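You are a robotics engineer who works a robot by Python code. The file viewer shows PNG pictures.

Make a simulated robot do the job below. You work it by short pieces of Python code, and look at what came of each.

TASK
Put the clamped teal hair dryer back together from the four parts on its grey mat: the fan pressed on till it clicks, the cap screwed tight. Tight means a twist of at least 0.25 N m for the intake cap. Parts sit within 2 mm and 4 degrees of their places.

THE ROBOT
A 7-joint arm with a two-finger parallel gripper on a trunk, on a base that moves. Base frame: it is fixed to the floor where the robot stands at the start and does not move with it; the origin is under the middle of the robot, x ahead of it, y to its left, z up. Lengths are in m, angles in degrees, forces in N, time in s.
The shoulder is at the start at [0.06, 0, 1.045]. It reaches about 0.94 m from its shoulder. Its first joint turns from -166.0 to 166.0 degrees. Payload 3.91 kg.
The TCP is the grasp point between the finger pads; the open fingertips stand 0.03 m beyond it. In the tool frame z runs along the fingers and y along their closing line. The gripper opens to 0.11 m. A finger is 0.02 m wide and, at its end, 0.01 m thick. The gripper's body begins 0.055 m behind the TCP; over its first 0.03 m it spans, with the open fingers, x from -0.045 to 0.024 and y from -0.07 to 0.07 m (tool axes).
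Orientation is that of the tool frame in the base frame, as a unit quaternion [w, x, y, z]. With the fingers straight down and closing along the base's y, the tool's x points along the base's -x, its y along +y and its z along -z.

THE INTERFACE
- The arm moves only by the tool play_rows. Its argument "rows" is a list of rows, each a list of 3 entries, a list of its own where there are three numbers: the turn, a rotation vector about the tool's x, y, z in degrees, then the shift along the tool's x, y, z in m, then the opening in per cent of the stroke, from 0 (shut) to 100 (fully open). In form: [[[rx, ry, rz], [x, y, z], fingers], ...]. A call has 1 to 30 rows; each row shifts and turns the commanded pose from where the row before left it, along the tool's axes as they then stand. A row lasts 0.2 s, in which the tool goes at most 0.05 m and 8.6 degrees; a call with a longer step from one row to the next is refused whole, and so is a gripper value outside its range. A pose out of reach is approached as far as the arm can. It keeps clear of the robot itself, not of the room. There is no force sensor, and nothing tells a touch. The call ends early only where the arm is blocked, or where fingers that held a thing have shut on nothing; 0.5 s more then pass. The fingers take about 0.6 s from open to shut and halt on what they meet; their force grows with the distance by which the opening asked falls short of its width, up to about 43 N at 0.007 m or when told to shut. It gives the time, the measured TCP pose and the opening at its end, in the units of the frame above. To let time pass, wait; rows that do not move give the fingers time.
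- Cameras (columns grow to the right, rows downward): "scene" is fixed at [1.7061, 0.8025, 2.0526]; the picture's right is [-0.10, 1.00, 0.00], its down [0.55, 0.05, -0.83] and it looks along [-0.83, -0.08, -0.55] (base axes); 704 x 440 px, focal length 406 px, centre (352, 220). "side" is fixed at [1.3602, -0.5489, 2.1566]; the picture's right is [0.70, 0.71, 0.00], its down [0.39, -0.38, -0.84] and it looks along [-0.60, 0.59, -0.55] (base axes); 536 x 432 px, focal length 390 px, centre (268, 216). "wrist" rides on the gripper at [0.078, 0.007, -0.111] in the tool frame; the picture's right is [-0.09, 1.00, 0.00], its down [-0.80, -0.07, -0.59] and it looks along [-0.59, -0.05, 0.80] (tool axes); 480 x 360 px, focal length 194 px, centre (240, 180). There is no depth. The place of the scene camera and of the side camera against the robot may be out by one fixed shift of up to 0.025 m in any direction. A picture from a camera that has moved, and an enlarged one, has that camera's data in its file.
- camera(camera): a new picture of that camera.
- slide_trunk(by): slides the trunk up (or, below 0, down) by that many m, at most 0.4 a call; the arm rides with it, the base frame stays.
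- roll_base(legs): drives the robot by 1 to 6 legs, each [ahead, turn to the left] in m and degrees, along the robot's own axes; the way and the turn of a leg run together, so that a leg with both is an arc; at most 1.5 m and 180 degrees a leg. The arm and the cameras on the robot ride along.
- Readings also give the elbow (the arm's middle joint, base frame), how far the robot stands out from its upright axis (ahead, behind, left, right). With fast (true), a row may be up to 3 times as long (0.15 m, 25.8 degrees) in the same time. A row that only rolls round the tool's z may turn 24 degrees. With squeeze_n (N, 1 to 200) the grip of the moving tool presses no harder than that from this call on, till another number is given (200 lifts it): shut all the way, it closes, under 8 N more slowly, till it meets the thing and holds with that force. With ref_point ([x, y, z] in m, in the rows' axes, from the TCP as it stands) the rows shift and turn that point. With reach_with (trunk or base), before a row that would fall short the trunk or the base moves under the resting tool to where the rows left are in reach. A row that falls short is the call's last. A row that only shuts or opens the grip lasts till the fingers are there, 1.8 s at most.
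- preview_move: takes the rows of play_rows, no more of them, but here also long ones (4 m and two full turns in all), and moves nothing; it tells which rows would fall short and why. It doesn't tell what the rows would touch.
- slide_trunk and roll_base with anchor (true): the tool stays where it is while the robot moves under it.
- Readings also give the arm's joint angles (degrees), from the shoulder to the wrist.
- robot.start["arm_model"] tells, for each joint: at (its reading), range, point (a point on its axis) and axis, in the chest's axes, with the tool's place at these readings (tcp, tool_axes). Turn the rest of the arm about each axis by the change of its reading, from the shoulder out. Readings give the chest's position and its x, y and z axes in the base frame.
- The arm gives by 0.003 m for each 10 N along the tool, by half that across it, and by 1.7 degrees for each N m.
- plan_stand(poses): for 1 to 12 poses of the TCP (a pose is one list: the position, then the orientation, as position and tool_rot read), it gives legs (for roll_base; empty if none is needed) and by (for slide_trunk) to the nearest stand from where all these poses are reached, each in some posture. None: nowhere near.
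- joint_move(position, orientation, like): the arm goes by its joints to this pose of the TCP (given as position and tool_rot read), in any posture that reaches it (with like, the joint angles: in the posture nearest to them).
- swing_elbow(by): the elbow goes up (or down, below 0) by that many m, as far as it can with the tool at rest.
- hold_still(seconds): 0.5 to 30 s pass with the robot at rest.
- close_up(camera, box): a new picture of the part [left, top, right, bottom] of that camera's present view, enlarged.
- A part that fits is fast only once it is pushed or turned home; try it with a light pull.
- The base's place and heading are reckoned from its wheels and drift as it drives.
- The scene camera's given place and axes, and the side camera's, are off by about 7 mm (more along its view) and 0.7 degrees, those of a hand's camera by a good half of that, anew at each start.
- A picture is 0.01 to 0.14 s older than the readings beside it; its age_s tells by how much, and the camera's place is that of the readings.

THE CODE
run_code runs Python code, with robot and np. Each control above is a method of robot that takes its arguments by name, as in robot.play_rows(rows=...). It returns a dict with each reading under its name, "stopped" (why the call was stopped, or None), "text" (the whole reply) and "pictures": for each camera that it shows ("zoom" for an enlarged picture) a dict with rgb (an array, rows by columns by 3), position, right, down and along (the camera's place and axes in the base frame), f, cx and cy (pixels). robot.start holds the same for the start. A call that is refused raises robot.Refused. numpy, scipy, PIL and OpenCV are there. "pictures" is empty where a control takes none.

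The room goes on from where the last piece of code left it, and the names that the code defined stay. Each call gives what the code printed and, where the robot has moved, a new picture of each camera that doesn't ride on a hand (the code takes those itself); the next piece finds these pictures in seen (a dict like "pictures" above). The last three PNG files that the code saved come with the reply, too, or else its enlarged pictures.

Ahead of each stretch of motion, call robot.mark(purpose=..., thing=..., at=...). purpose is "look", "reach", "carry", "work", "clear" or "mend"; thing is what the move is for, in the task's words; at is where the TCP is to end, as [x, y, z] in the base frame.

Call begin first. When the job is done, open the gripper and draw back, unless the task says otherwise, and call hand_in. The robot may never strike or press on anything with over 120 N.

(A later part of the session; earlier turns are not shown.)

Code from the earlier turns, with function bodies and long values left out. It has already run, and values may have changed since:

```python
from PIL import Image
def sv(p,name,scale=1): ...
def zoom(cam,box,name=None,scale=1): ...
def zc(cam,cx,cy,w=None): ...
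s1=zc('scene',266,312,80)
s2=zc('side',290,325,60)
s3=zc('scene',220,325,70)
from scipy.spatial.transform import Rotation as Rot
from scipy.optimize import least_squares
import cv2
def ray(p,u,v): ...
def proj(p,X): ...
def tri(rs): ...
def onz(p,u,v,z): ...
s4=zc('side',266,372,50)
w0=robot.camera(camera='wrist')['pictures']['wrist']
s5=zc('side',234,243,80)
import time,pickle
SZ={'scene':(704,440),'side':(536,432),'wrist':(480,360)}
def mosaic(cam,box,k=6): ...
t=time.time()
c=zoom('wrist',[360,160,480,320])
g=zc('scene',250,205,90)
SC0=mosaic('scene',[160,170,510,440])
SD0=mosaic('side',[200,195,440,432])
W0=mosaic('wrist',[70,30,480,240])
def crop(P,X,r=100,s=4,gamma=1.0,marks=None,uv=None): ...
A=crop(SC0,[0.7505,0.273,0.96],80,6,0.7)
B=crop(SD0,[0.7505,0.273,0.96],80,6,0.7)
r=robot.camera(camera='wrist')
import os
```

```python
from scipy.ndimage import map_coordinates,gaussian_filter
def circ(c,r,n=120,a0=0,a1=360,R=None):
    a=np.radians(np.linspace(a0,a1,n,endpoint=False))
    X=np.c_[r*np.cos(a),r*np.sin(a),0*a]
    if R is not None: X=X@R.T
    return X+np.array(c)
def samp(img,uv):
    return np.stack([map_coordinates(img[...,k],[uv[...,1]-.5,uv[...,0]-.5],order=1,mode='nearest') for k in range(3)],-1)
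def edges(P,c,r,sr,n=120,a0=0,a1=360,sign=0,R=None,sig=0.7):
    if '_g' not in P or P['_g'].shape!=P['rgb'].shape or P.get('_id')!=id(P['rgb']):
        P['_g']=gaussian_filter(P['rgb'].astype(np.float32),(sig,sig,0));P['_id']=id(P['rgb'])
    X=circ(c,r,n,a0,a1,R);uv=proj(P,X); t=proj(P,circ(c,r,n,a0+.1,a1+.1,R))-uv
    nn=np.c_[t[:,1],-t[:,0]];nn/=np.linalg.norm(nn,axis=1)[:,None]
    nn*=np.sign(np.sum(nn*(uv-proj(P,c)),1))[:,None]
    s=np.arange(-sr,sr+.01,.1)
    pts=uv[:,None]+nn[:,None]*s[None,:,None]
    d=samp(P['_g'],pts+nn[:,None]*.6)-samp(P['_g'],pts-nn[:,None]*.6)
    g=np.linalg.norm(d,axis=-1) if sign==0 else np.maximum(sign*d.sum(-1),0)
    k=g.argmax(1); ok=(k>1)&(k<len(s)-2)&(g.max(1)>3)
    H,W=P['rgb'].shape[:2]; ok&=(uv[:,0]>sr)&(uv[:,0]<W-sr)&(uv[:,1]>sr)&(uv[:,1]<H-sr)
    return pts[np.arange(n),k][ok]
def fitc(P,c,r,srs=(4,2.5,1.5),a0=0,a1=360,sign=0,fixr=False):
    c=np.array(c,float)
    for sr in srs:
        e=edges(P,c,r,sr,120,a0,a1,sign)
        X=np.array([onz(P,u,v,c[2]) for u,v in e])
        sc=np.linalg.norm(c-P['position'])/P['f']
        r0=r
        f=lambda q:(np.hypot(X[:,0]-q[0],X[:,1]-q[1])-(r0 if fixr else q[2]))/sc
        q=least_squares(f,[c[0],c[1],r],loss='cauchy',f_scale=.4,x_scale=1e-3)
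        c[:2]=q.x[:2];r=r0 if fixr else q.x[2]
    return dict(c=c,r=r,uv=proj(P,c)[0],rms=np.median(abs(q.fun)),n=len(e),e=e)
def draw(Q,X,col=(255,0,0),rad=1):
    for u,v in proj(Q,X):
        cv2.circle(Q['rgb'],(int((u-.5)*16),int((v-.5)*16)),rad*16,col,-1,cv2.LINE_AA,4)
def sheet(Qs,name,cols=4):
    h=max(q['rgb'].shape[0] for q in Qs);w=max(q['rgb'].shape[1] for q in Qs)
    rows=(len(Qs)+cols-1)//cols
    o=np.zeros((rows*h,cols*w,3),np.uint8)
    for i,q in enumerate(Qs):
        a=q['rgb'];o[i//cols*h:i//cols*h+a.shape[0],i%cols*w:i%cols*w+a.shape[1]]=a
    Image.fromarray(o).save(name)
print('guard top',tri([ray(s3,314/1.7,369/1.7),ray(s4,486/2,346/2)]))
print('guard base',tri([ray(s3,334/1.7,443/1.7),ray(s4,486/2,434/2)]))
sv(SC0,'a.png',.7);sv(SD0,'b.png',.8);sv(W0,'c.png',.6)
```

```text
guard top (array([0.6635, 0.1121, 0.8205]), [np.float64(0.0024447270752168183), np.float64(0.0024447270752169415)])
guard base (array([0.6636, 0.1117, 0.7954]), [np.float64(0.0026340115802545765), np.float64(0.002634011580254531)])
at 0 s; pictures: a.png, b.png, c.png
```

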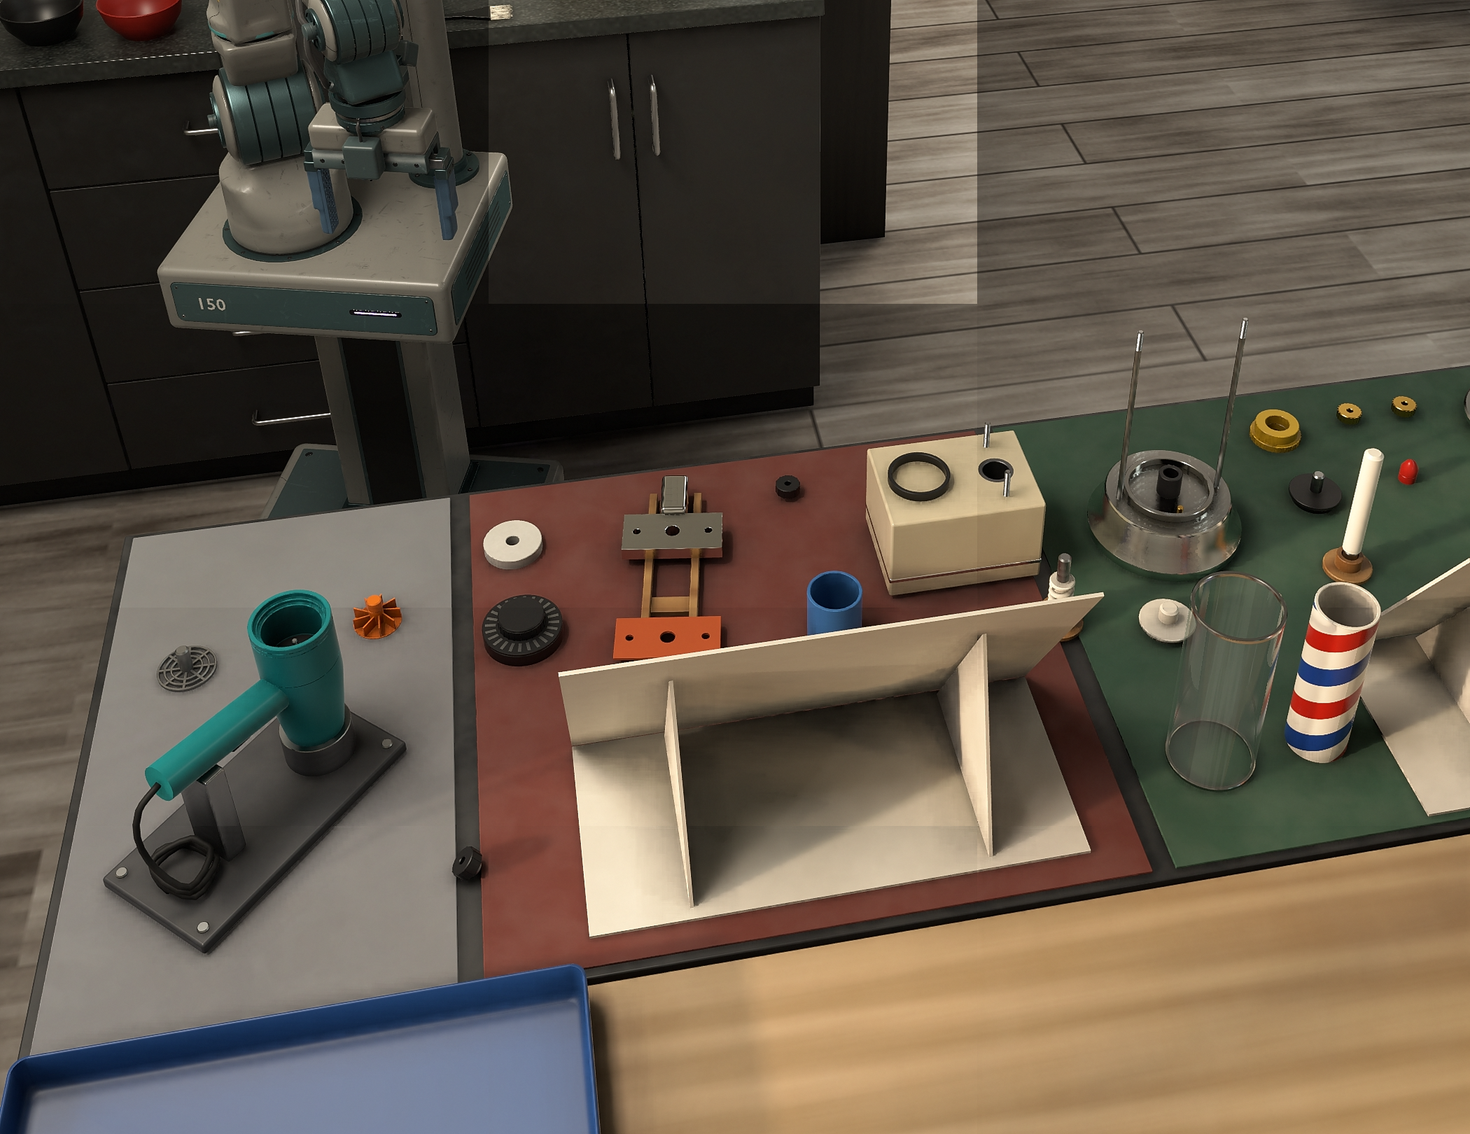

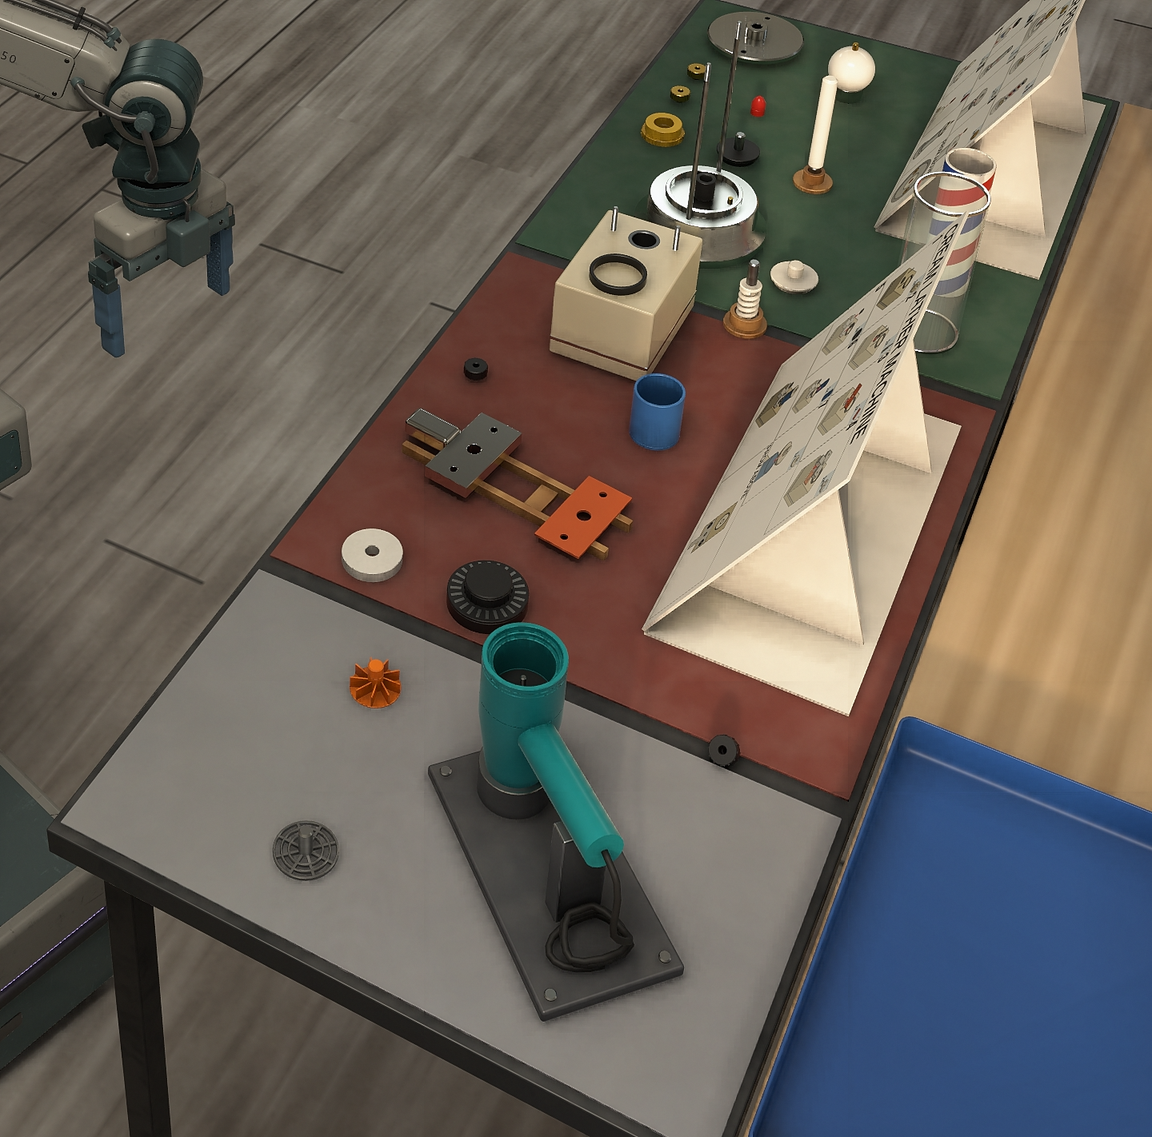

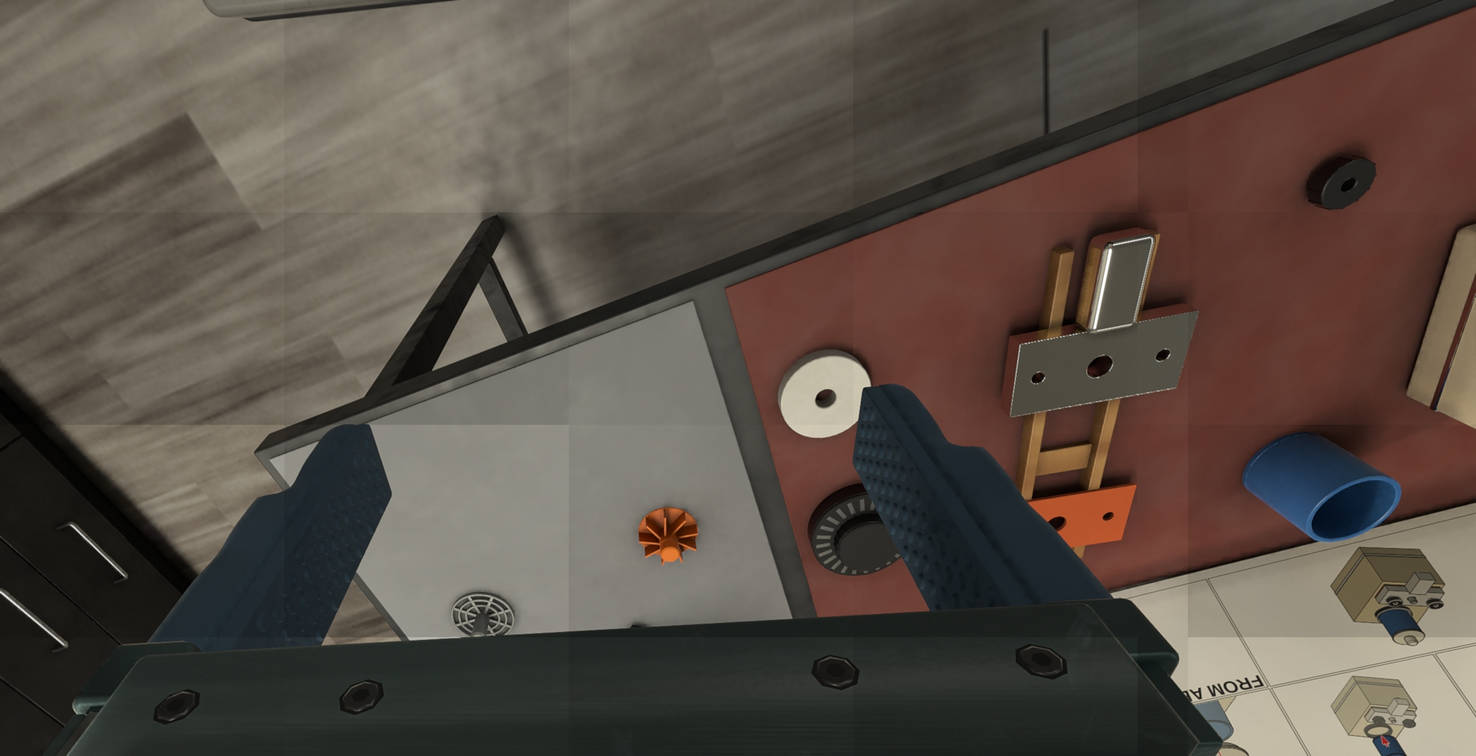

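```python
PIC={'sc':SC0,'sd':SD0,'w0':W0}
rough={
'm1':dict(sc=(132,538),sd=(61,822),w0=(270,459)),
'm2':dict(sc=(450,498),sd=(259,570),w0=(693,301)),
'm3':dict(sc=(470,495),sd=(272,554),w0=(725,288)),
'gh1':dict(sc=(636,531),sd=(453,469),w0=(1038,377)),
'gh2':dict(sc=(708,530),sd=(494,430),w0=(1163,355)),
'oh2':dict(sc=(705,636),sd=(603,495),w0=(1108,516)),
'oh1':dict(sc=(629,637),sd=(564,537)),
'nut':dict(sc=(788,483),sd=(476,365),w0=(1348,185)),
'fil':dict(sc=(513,541),sd=(372,551),w0=(826,398)),
'fan':dict(sc=(374,601),sd=(376,665),w0=(670,554)),
'b1':dict(sc=(121,872),sd=(551,995)),
'b2':dict(sc=(203,927),sd=(665,957)),
'shaft':dict(sc=(294,641),sd=(523,677)),
'm4':dict(sc=(1152,871),sd=(996,409)),
'gn':dict(sc=(1404,403),sd=(697,68)),
'sA':dict(sc=(329,160),sd=(139,267)),
'sD':dict(sc=(423,165),sd=(218,223)),
}
scl=dict(sc=.7,sd=.8,w0=.6)
def cross(Q,uv=None,col=(0,255,0)):
    h,w=Q['rgb'].shape[:2]; u,v=(w/2,h/2) if uv is None else uv
    for dx,dy in((1,0),(-1,0),(0,1),(0,-1)):
        cv2.line(Q['rgb'],(int(u+dx*4),int(v+dy*4)),(int(u+dx*12),int(v+dy*12)),col,1)
OBS={}
def showobs(keys,name,r=12,s=8,cols=8,gamma=.7):
    Qs=[]
    for (n,k) in keys:
        uv=OBS[n,k];P=PIC[k];Q=crop(P,None,r,s,gamma,uv=uv)
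        cross(Q,((uv[0]-P['cx'])*s+Q['cx'],(uv[1]-P['cy'])*s+Q['cy']))
        cv2.putText(Q['rgb'],n+' '+k,(2,12),0,.45,(255,255,0),1);Qs.append(Q)
    sheet(Qs,name,cols)
for n,d in rough.items():
    for k,uv in d.items(): OBS[n,k]=(np.array(uv)+.3)/scl[k]
RAD=dict(gh1=.0038,gh2=.0038,oh1=.0035,oh2=.0035,fil=.007,fan=.0065,nut=.003)
for (n,k) in list(OBS):
    if n in RAD:
        X,_=tri([ray(PIC[j],*OBS[n,j]) for j in('sc','sd')])
        c=onz(PIC[k],*OBS[n,k],X[2])
        f=fitc(PIC[k],c,RAD[n],srs=(2.5,1.5,1.2),sign=-1 if n=='fan' else 1); OBS[n,k]=f['uv']; print(n,k,f['c'],round(f['r'],4),round(f['rms'],2))
showobs(list(OBS),'a.png')
print('loose nut',tri([ray(SC0,470/.7,860/.7),ray(SD0,722/.8,750/.8)]))
```

```text
gh1 sc [0.4638 0.5094 0.8193] 0.0037 0.23
gh1 sd [0.4705 0.5069 0.8187] 0.0035 0.2
gh1 w0 [0.4912 0.5063 0.8188] 0.0037 0.17
gh2 sc [0.4544 0.5816 0.8189] 0.0036 0.19
gh2 sd [0.4616 0.5787 0.819 ] 0.0036 0.19
gh2 w0 [0.4826 0.5796 0.8188] 0.0037 0.18
oh2 sc [0.5853 0.5977 0.8083] 0.0039 0.16
oh2 sd [0.5922 0.5951 0.8082] 0.0038 0.15
oh2 w0 [0.6135 0.5947 0.8084] 0.0038 0.11
oh1 sc [0.5949 0.5255 0.8088] 0.0037 0.13
oh1 sd [0.6013 0.523  0.8084] 0.0037 0.16
nut sc [0.366  0.6535 0.808 ] 0.0032 0.24
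nut sd [0.3743 0.65   0.8085] 0.0034 0.27
nut w0 [0.3946 0.6531 0.8081] 0.0033 0.13
fil sc [0.4726 0.3814 0.8033] 0.0068 0.15
fil sd [0.4805 0.3797 0.8043] 0.0069 0.27
fil w0 [0.5009 0.3772 0.8043] 0.0068 0.16
fan sc [0.5833 0.2728 0.8219] 0.0072 0.23
fan sd [0.591  0.271  0.8232] 0.0069 0.21
fan w0 [0.6096 0.2675 0.8226] 0.0071 0.26
loose nut (array([0.8483, 0.4345, 0.8019]), [np.float64(0.003711690006796122), np.float64(0.0037116900067963258)])
at 0 s; pictures: a.png
```

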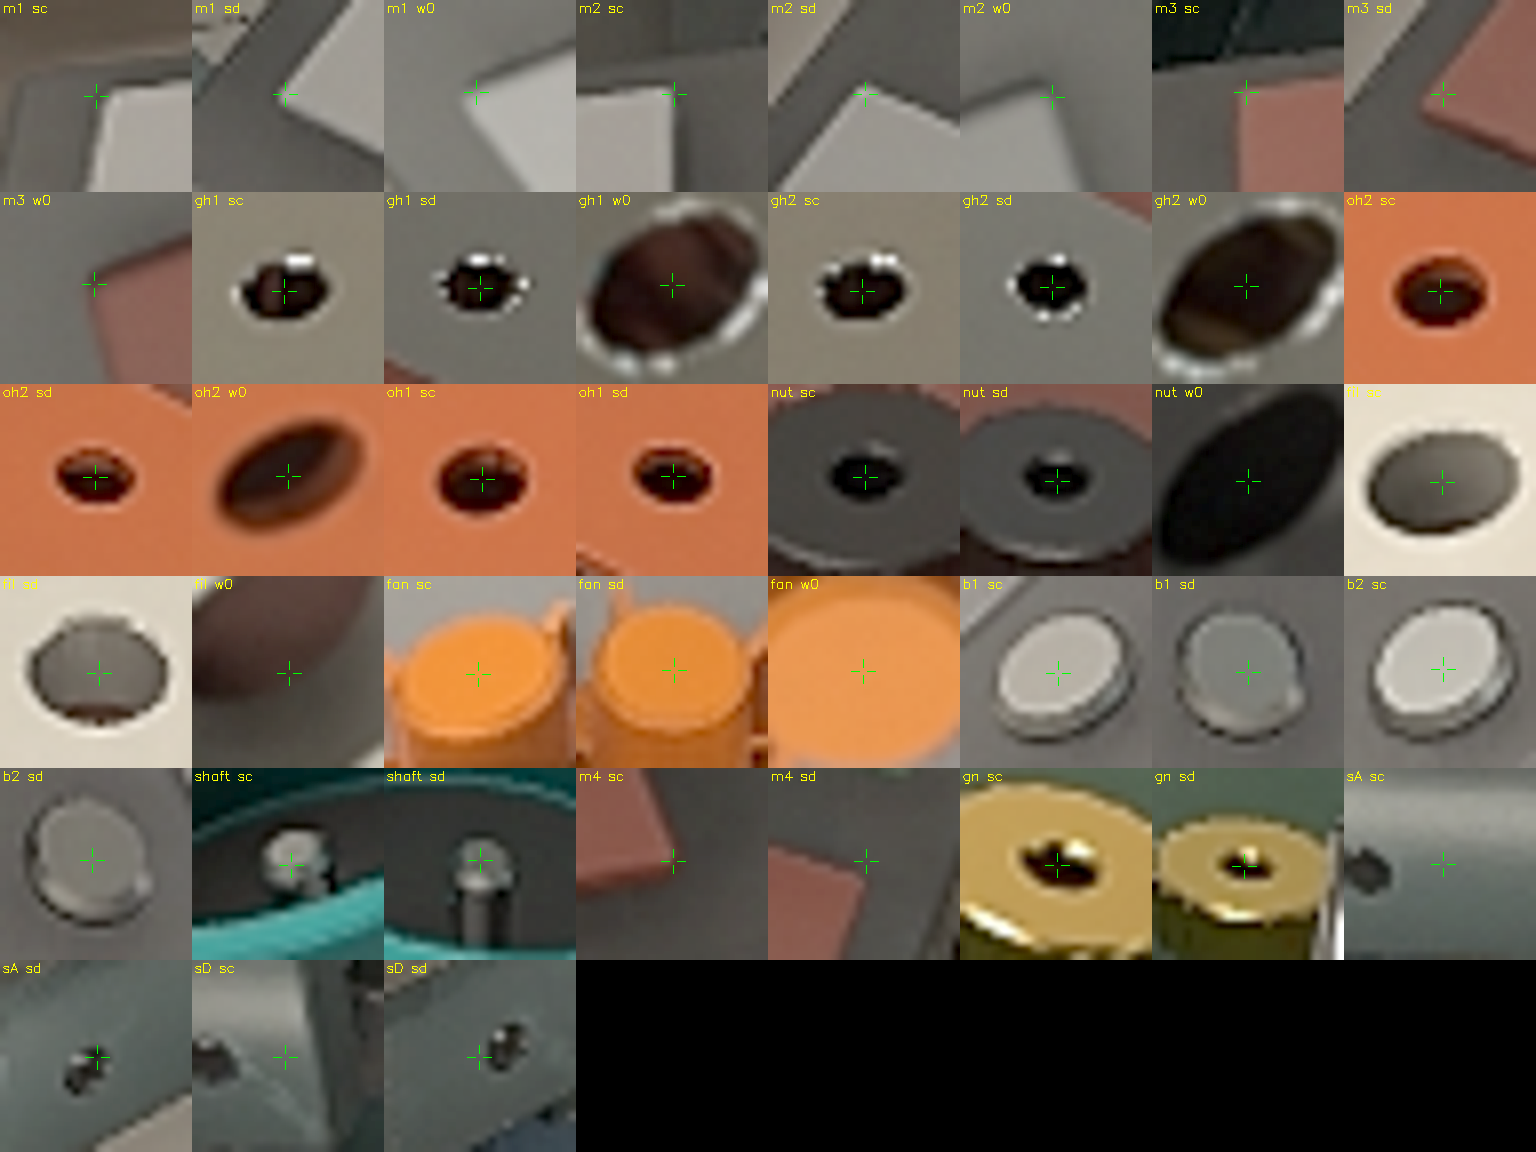

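```python
adj={('m1','sc'):(14,-6),('m1','sd'):(-8,4),('m1','w0'):(-15,5),('m2','sc'):(-2,-8),('m2','sd'):(-3,-10),('m2','w0'):(-10,-11),('m3','sc'):(-8,-7),('m3','sd'):(-23,10),('m3','w0'):(-9,2),('b1','sc'):(2,-10),('b1','sd'):(-8,-10),('b2','sc'):(-6,-12),('b2','sd'):(-6,-12),('shaft','sc'):(2,-14),('shaft','sd'):(5,-3),('m4','sc'):(5,1),('m4','sd'):(-1,19),('gn','sc'):(4,-2),('gn','sd'):(1,-2),('sA','sc'):(-75,6),('sA','sd'):(-12,15),('sD','sc'):(-74,3),('sD','sd'):(28,-11)}
for k,v in adj.items(): OBS[k]=OBS[k]+np.array(v)/8
for n in('sA','sD'): print(n,tri([ray(PIC[j],*OBS[n,j]) for j in('sc','sd')]))
for n,uv in dict(tA=(176,706),tB=(362,697),tC=(836,671),tD=(1041,661)).items(): OBS[n,'w0']=np.array(uv)/.6
showobs([(n,'w0') for n in('tA','tB','tC','tD')],'a.png',r=50,s=4,cols=4,gamma=.5)
L=crop(W0,None,130,3,.5,uv=(580,800));Rr=crop(W0,None,130,3,.5,uv=(1500,740));sheet([L,Rr],'b.png',2)
A=crop(SC0,None,130,3,.6,uv=(545,260));B=crop(SD0,None,130,3,.6,uv=(205,330));sheet([A,B],'c.png',2)
AM=robot.start['arm_model']
def fk(rd):
    q=np.array(rd['joint angles'])-np.array(AM['at'])
    R=np.eye(3);t=np.zeros(3)
    for i in range(7):
        a=np.array(AM['axis'][i]);a/=np.linalg.norm(a);p=np.array(AM['point'][i])
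        Ri=Rot.from_rotvec(a*np.radians(q[i])).as_matrix()
        t=t+R@(p-Ri@p);R=R@Ri
    C=np.array(rd['chest axes']).T
    return np.array(rd['chest position'])+C@(R@np.array(AM['tcp'])+t),C@R@np.array(AM['tool_axes']).T
def q2R(q): return Rot.from_quat([q[1],q[2],q[3],q[0]]).as_matrix()
def R2q(R): q=Rot.from_matrix(R).as_quat(); return [q[3],q[0],q[1],q[2]]
def camR(p): return np.c_[p['right'],p['down'],p['along']]
p,R=fk(robot.start);print(p,R)
print(R.T@(W0['position']-p),R.T@camR(W0))
R=q2R(robot.start['tool_rot']);print(R.T@(W0['position']-robot.start['position']),R.T@camR(W0))
```

```text
sA (array([0.3677, 0.2067, 1.1845]), [np.float64(0.0014658336557729962), np.float64(0.001465833655772914)])
sD (array([0.3683, 0.2994, 1.185 ]), [np.float64(0.0015687872693000563), np.float64(0.00156878726930025)])
[0.364  0.2458 1.1249] [[-1.      0.001   0.0008]
 [ 0.001   1.     -0.0001]
 [-0.0008 -0.0001 -1.    ]]
[ 0.077   0.0066 -0.1123] [[-0.087  -0.8013 -0.592 ]
 [ 0.9962 -0.0695 -0.0522]
 [ 0.0007 -0.5943  0.8043]]
[ 0.0776  0.0058 -0.1129] [[-0.088  -0.7995 -0.5942]
 [ 0.9961 -0.0715 -0.0513]
 [-0.0015 -0.5965  0.8027]]
at 0 s; pictures: a.png, b.png, c.png
```

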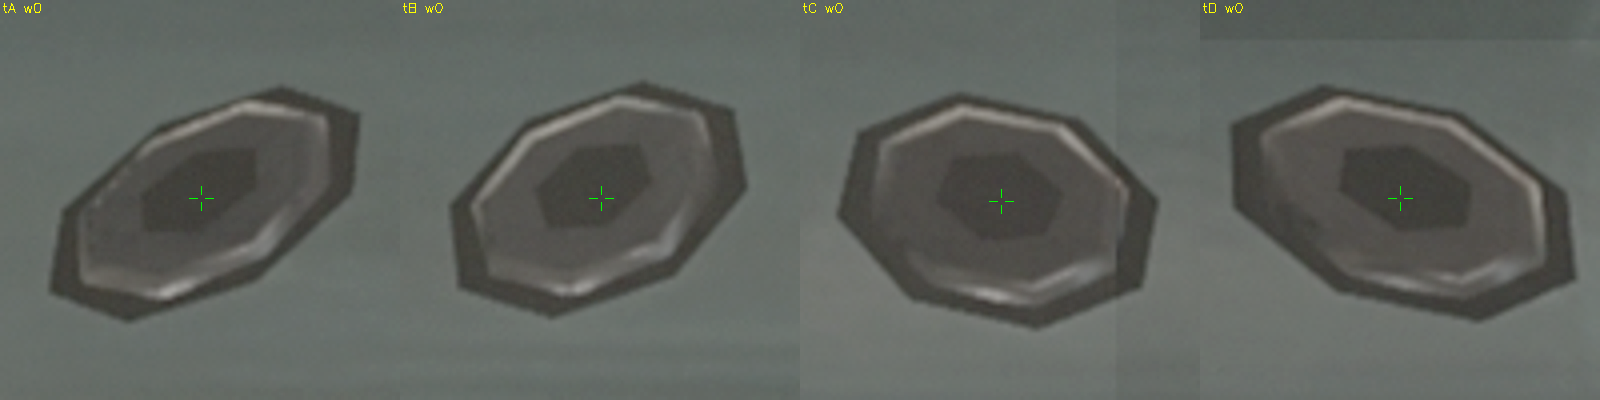

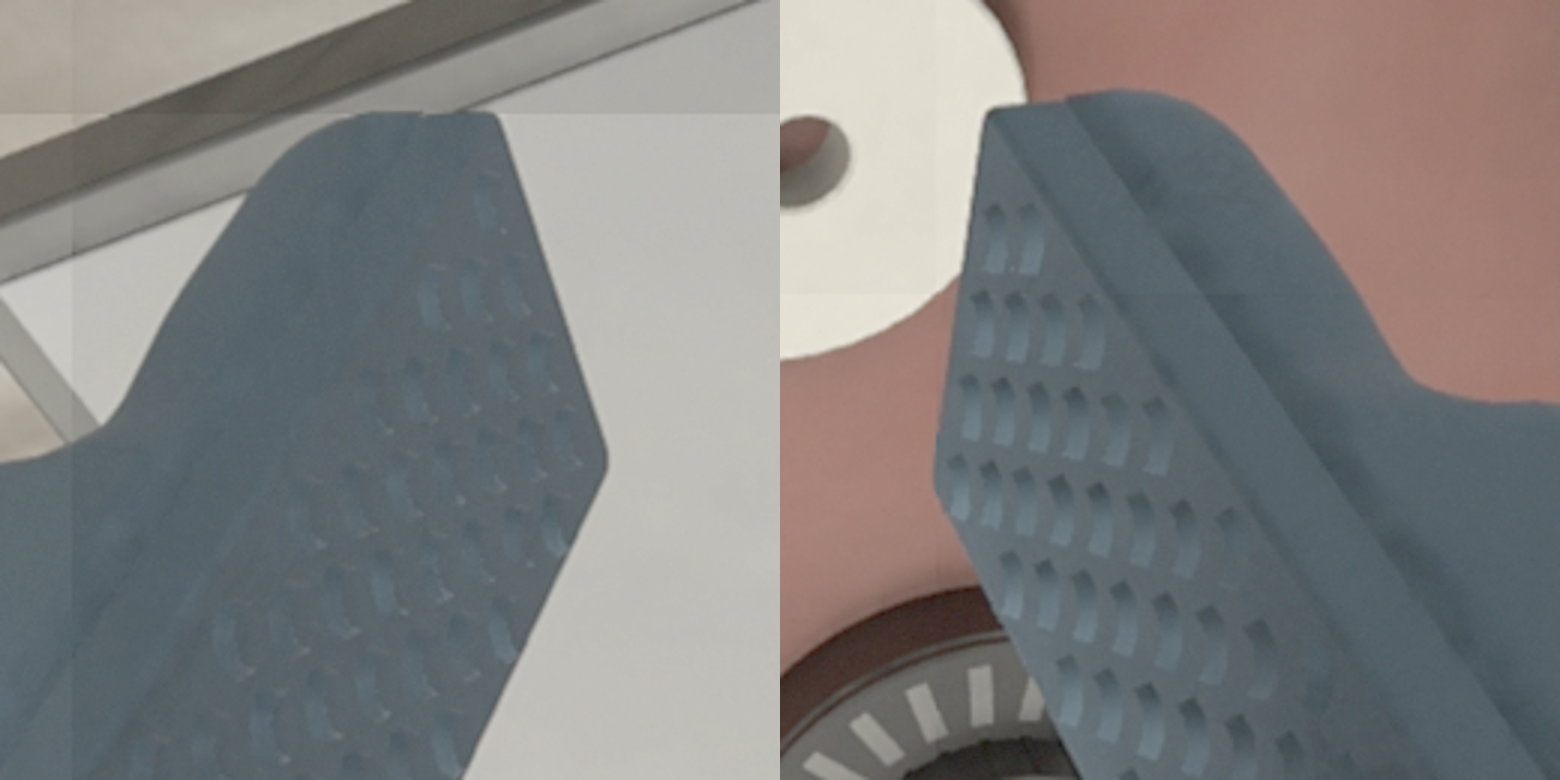

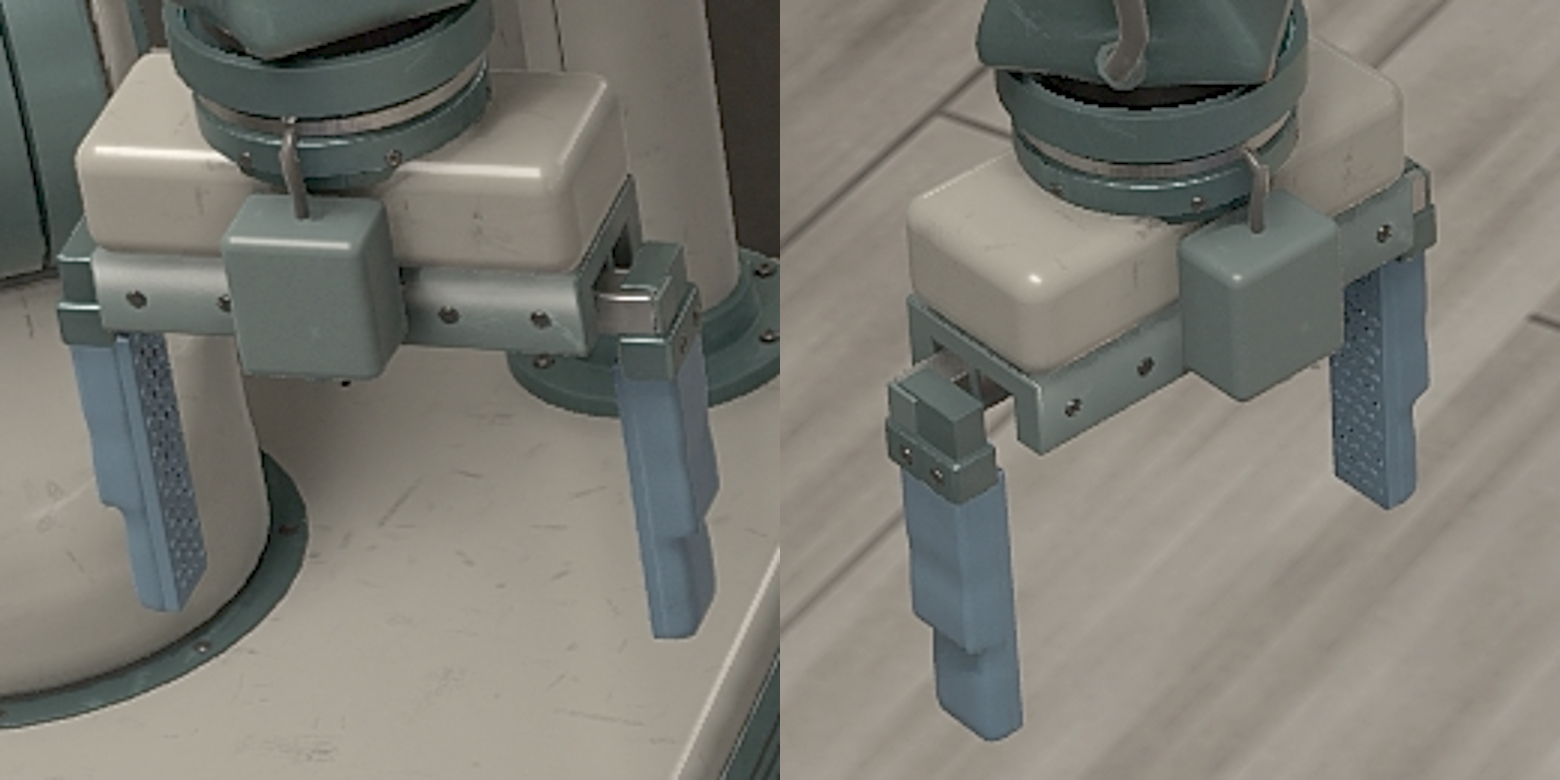

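```python
for n,v in dict(tA=(6,4),tB=(-3,0),tC=(-4,7),tD=(-1,2)).items(): OBS[n,'w0']=OBS[n,'w0']+np.array(v)/4
def put(n,k,org,uv,s): OBS[n,k]=np.array(org)+np.array(uv)/s
put('fLp','w0',(450,670),(500,110),3);put('fLm','w0',(450,670),(611,466),3)
put('fRp','w0',(1370,610),(206,107),3);put('fRm','w0',(1370,610),(151,486),3)
put('fLm','sc',(415,130),(180,612),3);put('fLp','sc',(415,130),(207,566),3);put('fRm','sc',(415,130),(653,637),3);put('sC','sc',(415,130),(449,315),3)
put('fRm','sd',(75,200),(609,509),3);put('fRp','sd',(75,200),(556,474),3);put('fLm','sd',(75,200),(243,726),3);put('sB','sd',(75,200),(365,367),3)
RD={0:robot.start}
for k in PIC: PIC[k]['pose']=0
HE_t0=np.array([.0777,.0068,-.1113]); HE_R0=Rot.from_matrix(fk(robot.start)[1].T@camR(W0)).as_matrix()
def posemeas(i):
    rd=RD[i];p1,R1=fk(rd);p2,R2=np.array(rd['position']),q2R(rd['tool_rot'])
    return (p1+p2)/2,Rot.from_matrix([R1,R2]).mean().as_matrix()
def toolpt(n,g,wd):
    a,b,c,d,w=g
    if n[0] in 'st' and len(n)==2: return np.array([c if n[0]=='t' else -c,dict(A=-a,B=-b,C=b,D=a)[n[1]],d])
    return np.array([w if n[2]=='p' else -w,wd/2*(1 if n[1]=='R' else -1),.03])
istool=lambda n:(n[0] in 'st' and len(n)==2) or n[:2] in('fL','fR')
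SIG={}; SAMEZ=[['m1','m2','m3','m4'],['gh1','gh2'],['oh1','oh2'],['b1','b2']]; SAMEXY=[]
def rv(v): return Rot.from_rotvec(v).as_matrix()
def BA(verbose=True):
    global SOL
    names=sorted({n for n,k in OBS if not istool(n)})
    names=[n for n in names if sum(1 for m,k in OBS if m==n)>1]
    poses=sorted({PIC[k]['pose'] for n,k in OBS}); PM={i:posemeas(i) for i in poses}
    X0=np.array([tri([ray(PIC[k],*uv) for (m,k),uv in OBS.items() if m==n])[0] for n in names])
    x0=np.r_[np.zeros(18),np.zeros(3),np.zeros(3),[.0465,.0255,.019,-.062,.01],np.zeros(7*len(poses)),X0.ravel()]
    def unpack(x):
        S=dict(scene=x[0:6],side=x[6:12],he=x[12:18],sh=x[18:21],fs=dict(zip(('scene','side','wrist'),x[21:24])),g=x[24:29])
        d=x[29:29+7*len(poses)].reshape(-1,7);S['d']=d
        S['pose']={i:(PM[i][0]+d[j,:3],rv(d[j,3:6])@PM[i][1],RD[i]['width']+d[j,6]) for j,i in enumerate(poses)}
        S['X']=dict(zip(names,x[29+7*len(poses):].reshape(-1,3)));return S
    keys=[(n,k) for n,k in OBS if istool(n) or n in names]
    def res(x):
        S=unpack(x);C={k:cal(PIC[k],S) for k in {k for n,k in keys}};o=[]
        for n,k in keys:
            if istool(n): p,R,wd=S['pose'][PIC[k]['pose']];X=p+R@toolpt(n,S['g'],wd)
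            else: X=S['X'][n]
            w=PIC[k]['cam']=='wrist'
            o.append((proj(C[k],X)[0]-OBS[n,k])/SIG.get((n,k),(1.5 if w else .6) if istool(n) else (.7 if w else .4)))
        for c in('scene','side'): o+=[(S[c][:3]-S['sh'])/.007,S[c][3:]/np.radians(.6)]
        o+=[S['sh']/.02,S['he'][:3]/.003,S['he'][3:]/np.radians(.4),x[21:24]/.002,(S['g']-x0[24:29])/[.003,.003,.005,.005,.0005]]
        o+=[(S['d']/[.0004,.0004,.0004,.0013,.0013,.0013,.0002]).ravel()]
        for gp in SAMEZ: o+=[np.diff([S['X'][n][2] for n in gp])/.0002]
        for gp in SAMEXY: o+=[np.diff([S['X'][n][:2] for n in gp],axis=0).ravel()/.0001]
        return np.concatenate(o)
    q=least_squares(res,x0,x_scale=1e-3,loss='soft_l1',f_scale=2)
    SOL=unpack(q.x);sd=np.sqrt(np.diag(np.linalg.inv(q.jac.T@q.jac)))
    if verbose:
        print('cost',q.cost,len(q.fun)-len(q.x))
        for c in('scene','side','he'):print(c,SOL[c][:3]*1e3,np.degrees(SOL[c][3:]))
        print('he sd',sd[12:15]*1e3,np.degrees(sd[15:18]));print(SOL['fs'],SOL['g']);print(SOL['d']*1e3)
        for n,s in zip(names,sd[29+7*len(poses):].reshape(-1,3)):print(n,SOL['X'][n],np.round(s*1e3,2))
        for j,k in enumerate(keys):
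            if abs(q.fun[2*j:2*j+2]).max()>2:print('big',k,q.fun[2*j:2*j+2])
def cal(P,S=None):
    S=S or SOL;Q=dict(P)
    if P['cam']=='wrist':
        p,R=S['pose'][P['pose']][:2] if P['pose'] in S['pose'] else posemeas(P['pose'])
        Q['position']=p+R@(HE_t0+S['he'][:3]);Rc=R@rv(S['he'][3:])@HE_R0
    else:
        Q['position']=P['position']+S[P['cam']][:3];Rc=rv(S[P['cam']][3:])@camR(P)
    Q['right'],Q['down'],Q['along']=Rc.T;Q['f']=P['f']*(1+S['fs'][P['cam']]);return Q
BA()
```

```text
cost 9.56993173689176 79
scene [-10.2924  -9.8958 -16.6254] [-0.2266 -0.0722  0.2044]
side [ -5.1035   5.6103 -25.0921] [ 0.2876  0.1021 -0.0999]
he [ 0.4022  0.1588 -0.8447] [ 0.3634 -0.2326 -0.1294]
he sd [0.3948 0.1321 0.4081] [0.0455 0.1049 0.0701]
{'scene': np.float64(-0.0004093642135401077), 'side': np.float64(0.0004445976970852794), 'wrist': np.float64(-0.0009202537042735)} [ 0.0455  0.025   0.0226 -0.0626  0.0096]
[[ 0.0028  0.0008  0.007   0.8509 -0.6644 -0.0518  0.1026]]
b1 [0.898  0.1469 0.8194] [1.69 1.13 1.43]
b2 [0.9392 0.2324 0.8193] [1.79 1.16 1.43]
fan [0.602  0.2661 0.8336] [0.9  0.64 1.13]
fil [0.4948 0.3723 0.8164] [0.78 0.67 1.14]
gh1 [0.4846 0.4971 0.8304] [0.84 0.92 1.1 ]
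gh2 [0.4757 0.5678 0.8304] [0.9  1.11 1.1 ]
gn [0.1986 1.2978 0.8204] [2.41 3.59 1.88]
m1 [ 0.516  -0.0156  0.8046] [0.89 0.98 1.17]
m2 [0.4279 0.288  0.8046] [0.72 0.54 1.16]
m3 [0.4221 0.3074 0.8046] [0.72 0.55 1.16]
m4 [0.8062 0.9851 0.8046] [1.95 2.4  1.18]
nut [0.3902 0.6378 0.8204] [0.95 1.31 1.16]
oh1 [0.6121 0.5131 0.8196] [1.06 1.03 1.17]
oh2 [0.6033 0.5837 0.8196] [1.09 1.19 1.17]
shaft [0.7605 0.2666 0.9533] [1.28 0.86 1.04]
at 0 s; pictures: none, as the robot has not moved
```

```python
C={k:cal(PIC[k]) for k in PIC}
def mfit(views,c,r,fixxy=False,srs=(2.5,1.5,1.2),fixr=False):
    # views: list of (P, mode, halfspan, sign); mode near/far/all or angle
    c=np.array(c,float)
    for sr in srs:
        E=[]
        for P,mode,hs,sg in views:
            a=np.degrees(np.arctan2(*(P['position']-c)[1::-1]))
            a=a if mode=='near' else (a+180 if mode=='far' else mode)
            e=edges(P,c,r,sr,int(hs*.7),a-hs,a+hs,sg)
            E.append((P,np.array([ray(P,u,v)[1] for u,v in e]).reshape(-1,3)))
        c0=c.copy();r0=r
        def f(q):
            o=[]
            cc=np.r_[c0[:2] if fixxy else q[:2],q[2]]
            for P,d in E:
                X=P['position']+d*((cc[2]-P['position'][2])/d[:,2])[:,None]
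                u=X-cc;u/=np.linalg.norm(u,axis=1)[:,None];Y=cc+u*(r0 if fixr else q[3])
                t=proj(P,Y+1e-4*np.cross([0,0,1],u))-proj(P,Y);t/=np.linalg.norm(t,axis=1)[:,None]
                dd=proj(P,X)-proj(P,Y);o.append(dd[:,0]*t[:,1]-dd[:,1]*t[:,0])
            return np.concatenate(o)
        q=least_squares(f,np.r_[c,r],loss='cauchy',f_scale=.4,x_scale=1e-3)
        c=q.x[:3].copy();r=q.x[3]
    return c,r,np.median(abs(q.fun))
sc,sd,w0=C['sc'],C['sd'],C['w0']
def overlay(Ps,xy,prof,name,half=.05,size=700,gamma=.7,n=48):
    Qs=[]
    zc_=np.mean([z for z,r in prof])
    for P in Ps:
        c=np.r_[xy,zc_];r=int(half*P['f']/((c-P['position'])@P['along']));s=max(1,int(size/2/r))
        Q=crop(P,c,r,s,gamma)
        for (z,rr),col in zip(prof,[(255,0,0),(0,255,0),(255,255,0),(0,0,255),(255,0,255),(255,255,255),(255,128,0),(0,255,255)]*2): draw(Q,circ(np.r_[xy,z],rr,n),col,1)
        Qs.append(Q)
    sheet(Qs,name,min(len(Qs),3))
T=.8046
fan=SOL['X']['fan'];fil=SOL['X']['fil'];sh=SOL['X']['shaft']
rim=mfit([(sc,'far',85,0),(sd,'far',85,0)],np.r_[sh[:2],.977],.036,srs=(4,2,1.2));print('rim outer',rim)
rimi=mfit([(sc,'far',180,1),(sd,'far',180,1)],rim[0],.0315);print('rim inner',rimi)
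overlay([sc,sd],rimi[0][:2],[(rim[0][2],rim[1]),(rimi[0][2],rimi[1]),(.971,.0285),(.9665,.0255),(.9533,.0025),(.935,.024)],'a.png',half=.045,size=800)
overlay([sc,sd,w0],fan[:2],[(fan[2],.007),(T,.0225),(T+.002,.0225),(T+.015,.0225),(T+.017,.007)],'b.png',half=.032,size=600,n=24)
print('fil top',mfit([(sc,'far',180,-1),(sd,'far',180,-1),(w0,-90,130,-1)],fil,.028))
print('fil bot',mfit([(sc,'near',70,-1),(sd,'near',70,-1),(w0,'near',70,-1)],np.r_[fil[:2],T],.028,fixxy=True))
cap=tri([ray(sc,520/.7,616/.7),ray(sd,488/.8,581/.8)])[0];print(cap)
overlay([sc,sd,w0],cap[:2],[(cap[2],.02),(T,.039),(T+.015,.039),(T+.017,.022)],'c.png',half=.047,size=600,n=36,gamma=.5)
```

```text
rim outer (array([0.7603, 0.2665, 0.9772]), np.float64(0.03359328392138309), np.float64(0.16684537830094304))
rim inner (array([0.7603, 0.2663, 0.9773]), np.float64(0.029677086257777034), np.float64(0.21970488912603509))
fil top (array([0.4948, 0.3722, 0.8164]), np.float64(0.02888824798020305), np.float64(0.1561885365151562))
numpy/_core/fromnumeric.py:3860: RuntimeWarning: Mean of empty slice.
  return _methods._mean(a, axis=axis, dtype=dtype,
numpy/_core/_methods.py:144: RuntimeWarning: invalid value encountered in scalar divide
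  ret = ret.dtype.type(ret / rcount)
fil bot (array([   0.4948, 1378.0066,    0.8056]), np.float64(0.029012307196155), np.float64(nan))
[0.6068 0.409  0.8335]
at 0 s; pictures: a.png, b.png, c.png
```

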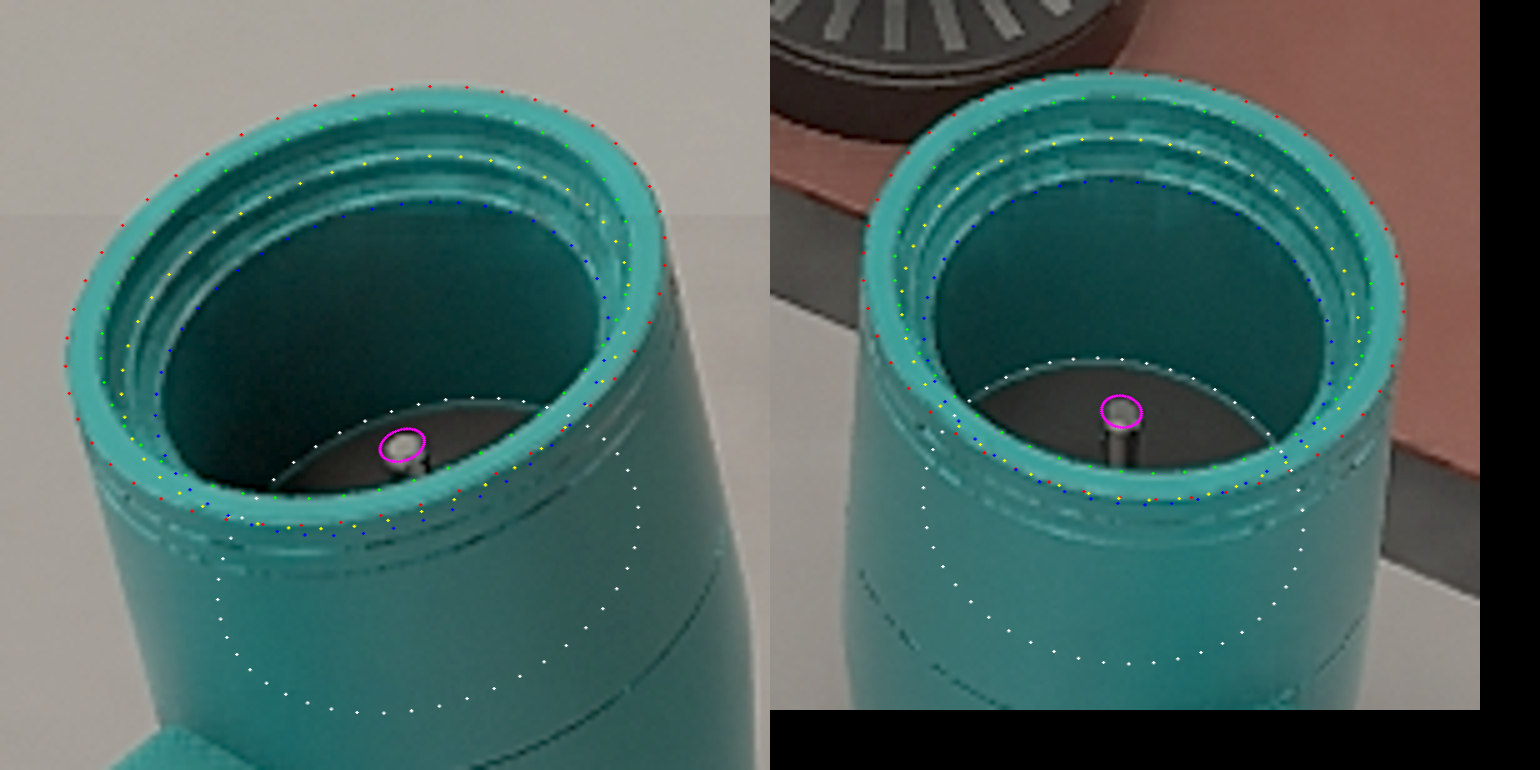

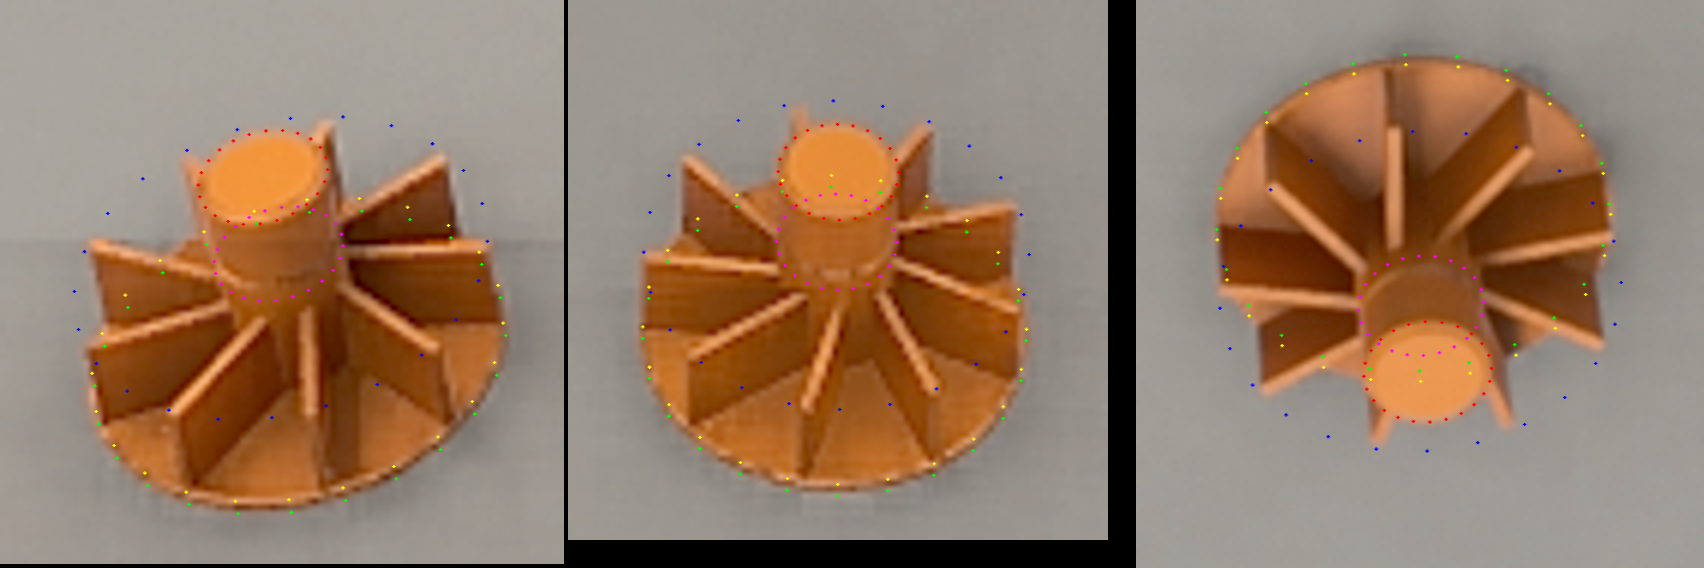

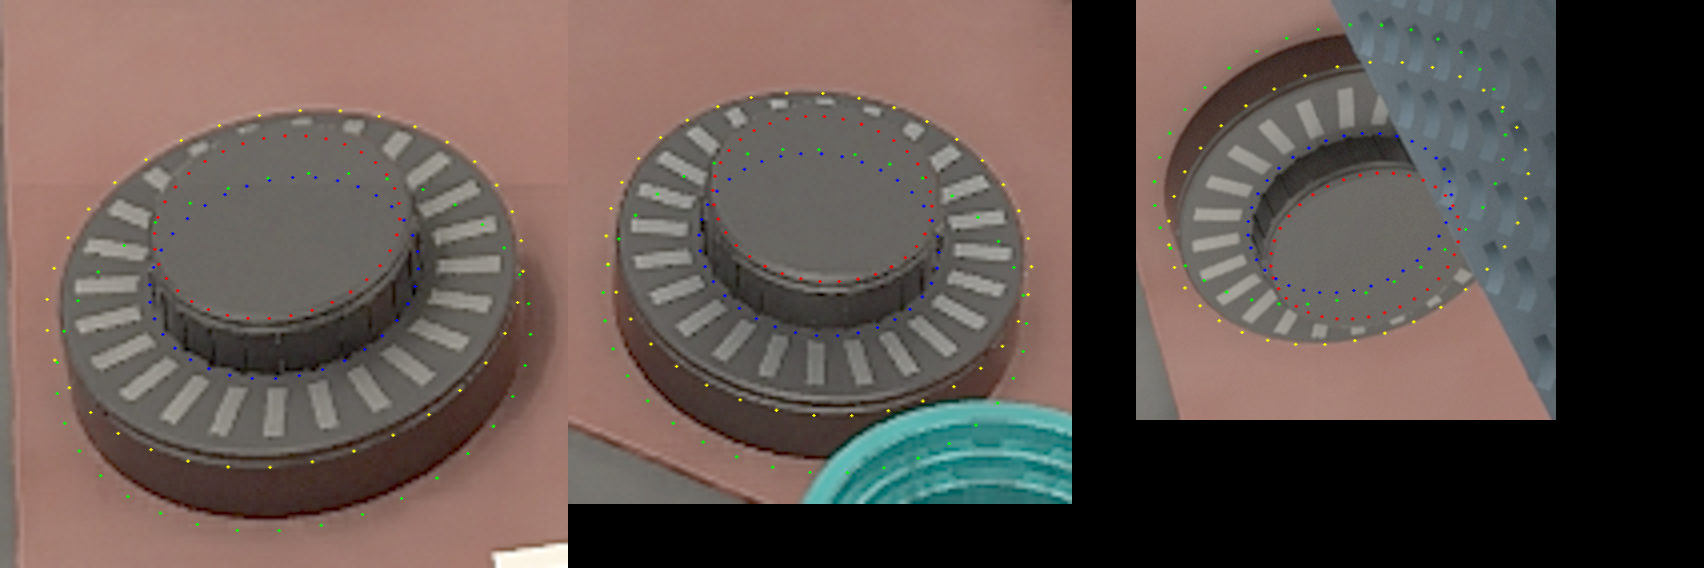

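```python
import inspect
_m=mfit
def mfit2(views,c,r,srs=(2.5,1.5,1.2),fixr=False):
    c=np.array(c,float)
    for sr in srs:
        cc,rr,e=_m(views,c,r,fixxy=True,srs=(sr,),fixr=fixr);c[2]=cc[2];r=r if fixr else rr
    return c,r,e
BX=np.array([.7603,.2664])
print('ledge2',mfit2([(sc,'far',110,1),(sd,'far',110,1)],np.r_[BX,.967],.0247))
print('motor',mfit2([(sc,'far',35,1),(sd,'far',45,1)],np.r_[BX,.934],.0238,fixr=True))
print('fil bot',mfit2([(sc,'near',80,-1),(sd,'near',80,-1),(w0,'near',70,-1)],np.r_[fil[:2],.8056],.029))
g=tri([ray(sc,181/.7,651/.7),ray(sd,306/.8,831/.8)])[0];print(g)
gd=mfit([(sc,'far',180,0),(sd,'far',180,0)],np.r_[g[:2],.808],.027);print(gd)
overlay([sc,sd,w0],g[:2],[(g[2],.005),(.8053,.0273),(.8085,.0273),(.8085,.006)],'a.png',half=.034,size=600,n=36)
for uv in[(160,268),(445,286),(505,155)]:print(onz(sc,uv[0]/.7,uv[1]/.7,.885))
sdF=dict(robot.start['pictures']['side']);sdF['cam']='side';sdF=cal(sdF)
print('chest FR top',tri([ray(sc,160/.7,268/.7),ray(sdF,139,315)]),'FL top',tri([ray(sc,445/.7,286/.7),ray(sdF,204,279)]),'FL bot',tri([ray(sc,448/.7,342/.7),ray(sdF,206,293)]))
print('base',onz(w0,215/.6,15/.6,.2),onz(sdF,160,420,.2),onz(sdF,222,372,.2))
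qd=[0,0,1,0]
print(robot.plan_stand(poses=[[.7603,.2664,1.06]+qd,[.7603,.2664,.98]+qd,[.602,.266,.85]+qd,[.495,.372,.84]+qd,[.607,.409,.85]+qd,[.676,.11,.85]+qd])['text'])
print('card corners',tri([ray(sc,559/.7,673/.7),ray(sd,848/.8,481/.8)]),tri([ray(sc,573/.7,745/.7),ray(sd,644/.8,632/.8)]))
```

```text
ledge2 (array([0.7603, 0.2664, 0.9682]), np.float64(0.02462240668384597), np.float64(0.17397292475390208))
motor (array([0.7603, 0.2664, 0.9336]), 0.0238, np.float64(0.16334760152088534))
fil bot (array([0.4948, 0.3723, 0.8057]), np.float64(0.02890932318871289), np.float64(0.17376463789121122))
[0.6776 0.108  0.8319]
(array([0.6769, 0.108 , 0.8082]), np.float64(0.026758883134998104), np.float64(0.2008388520190373))
[ 0.1668 -0.1197  0.885 ]
[0.1703 0.2203 0.885 ]
[-0.1149  0.2188  0.885 ]
chest FR top (array([ 0.162 , -0.1187,  0.8893]), [np.float64(0.006502048592485839), np.float64(0.006502048592485851)]) FL top (array([0.1605, 0.2179, 0.8812]), [np.float64(0.0029797867599643474), np.float64(0.002979786759964188)]) FL bot (array([0.1697, 0.2137, 0.8036]), [np.float64(0.0005127395840953088), np.float64(0.0005127395840953231)])
base [ 0.2404 -0.2249  0.2   ] [ 0.1959 -0.1571  0.2   ] [0.2    0.2399 0.2   ]
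legs: [[0.225, 0.0]]
by: 0.0
card corners (array([0.8713, 0.5247, 1.0661]), [np.float64(0.0010322579717932392), np.float64(0.0010322579717932645)]) (array([0.7299, 0.4836, 0.8079]), [np.float64(0.0006355563335965127), np.float64(0.0006355563335969136)])
at 0 s; pictures: scene, side, a.png
```

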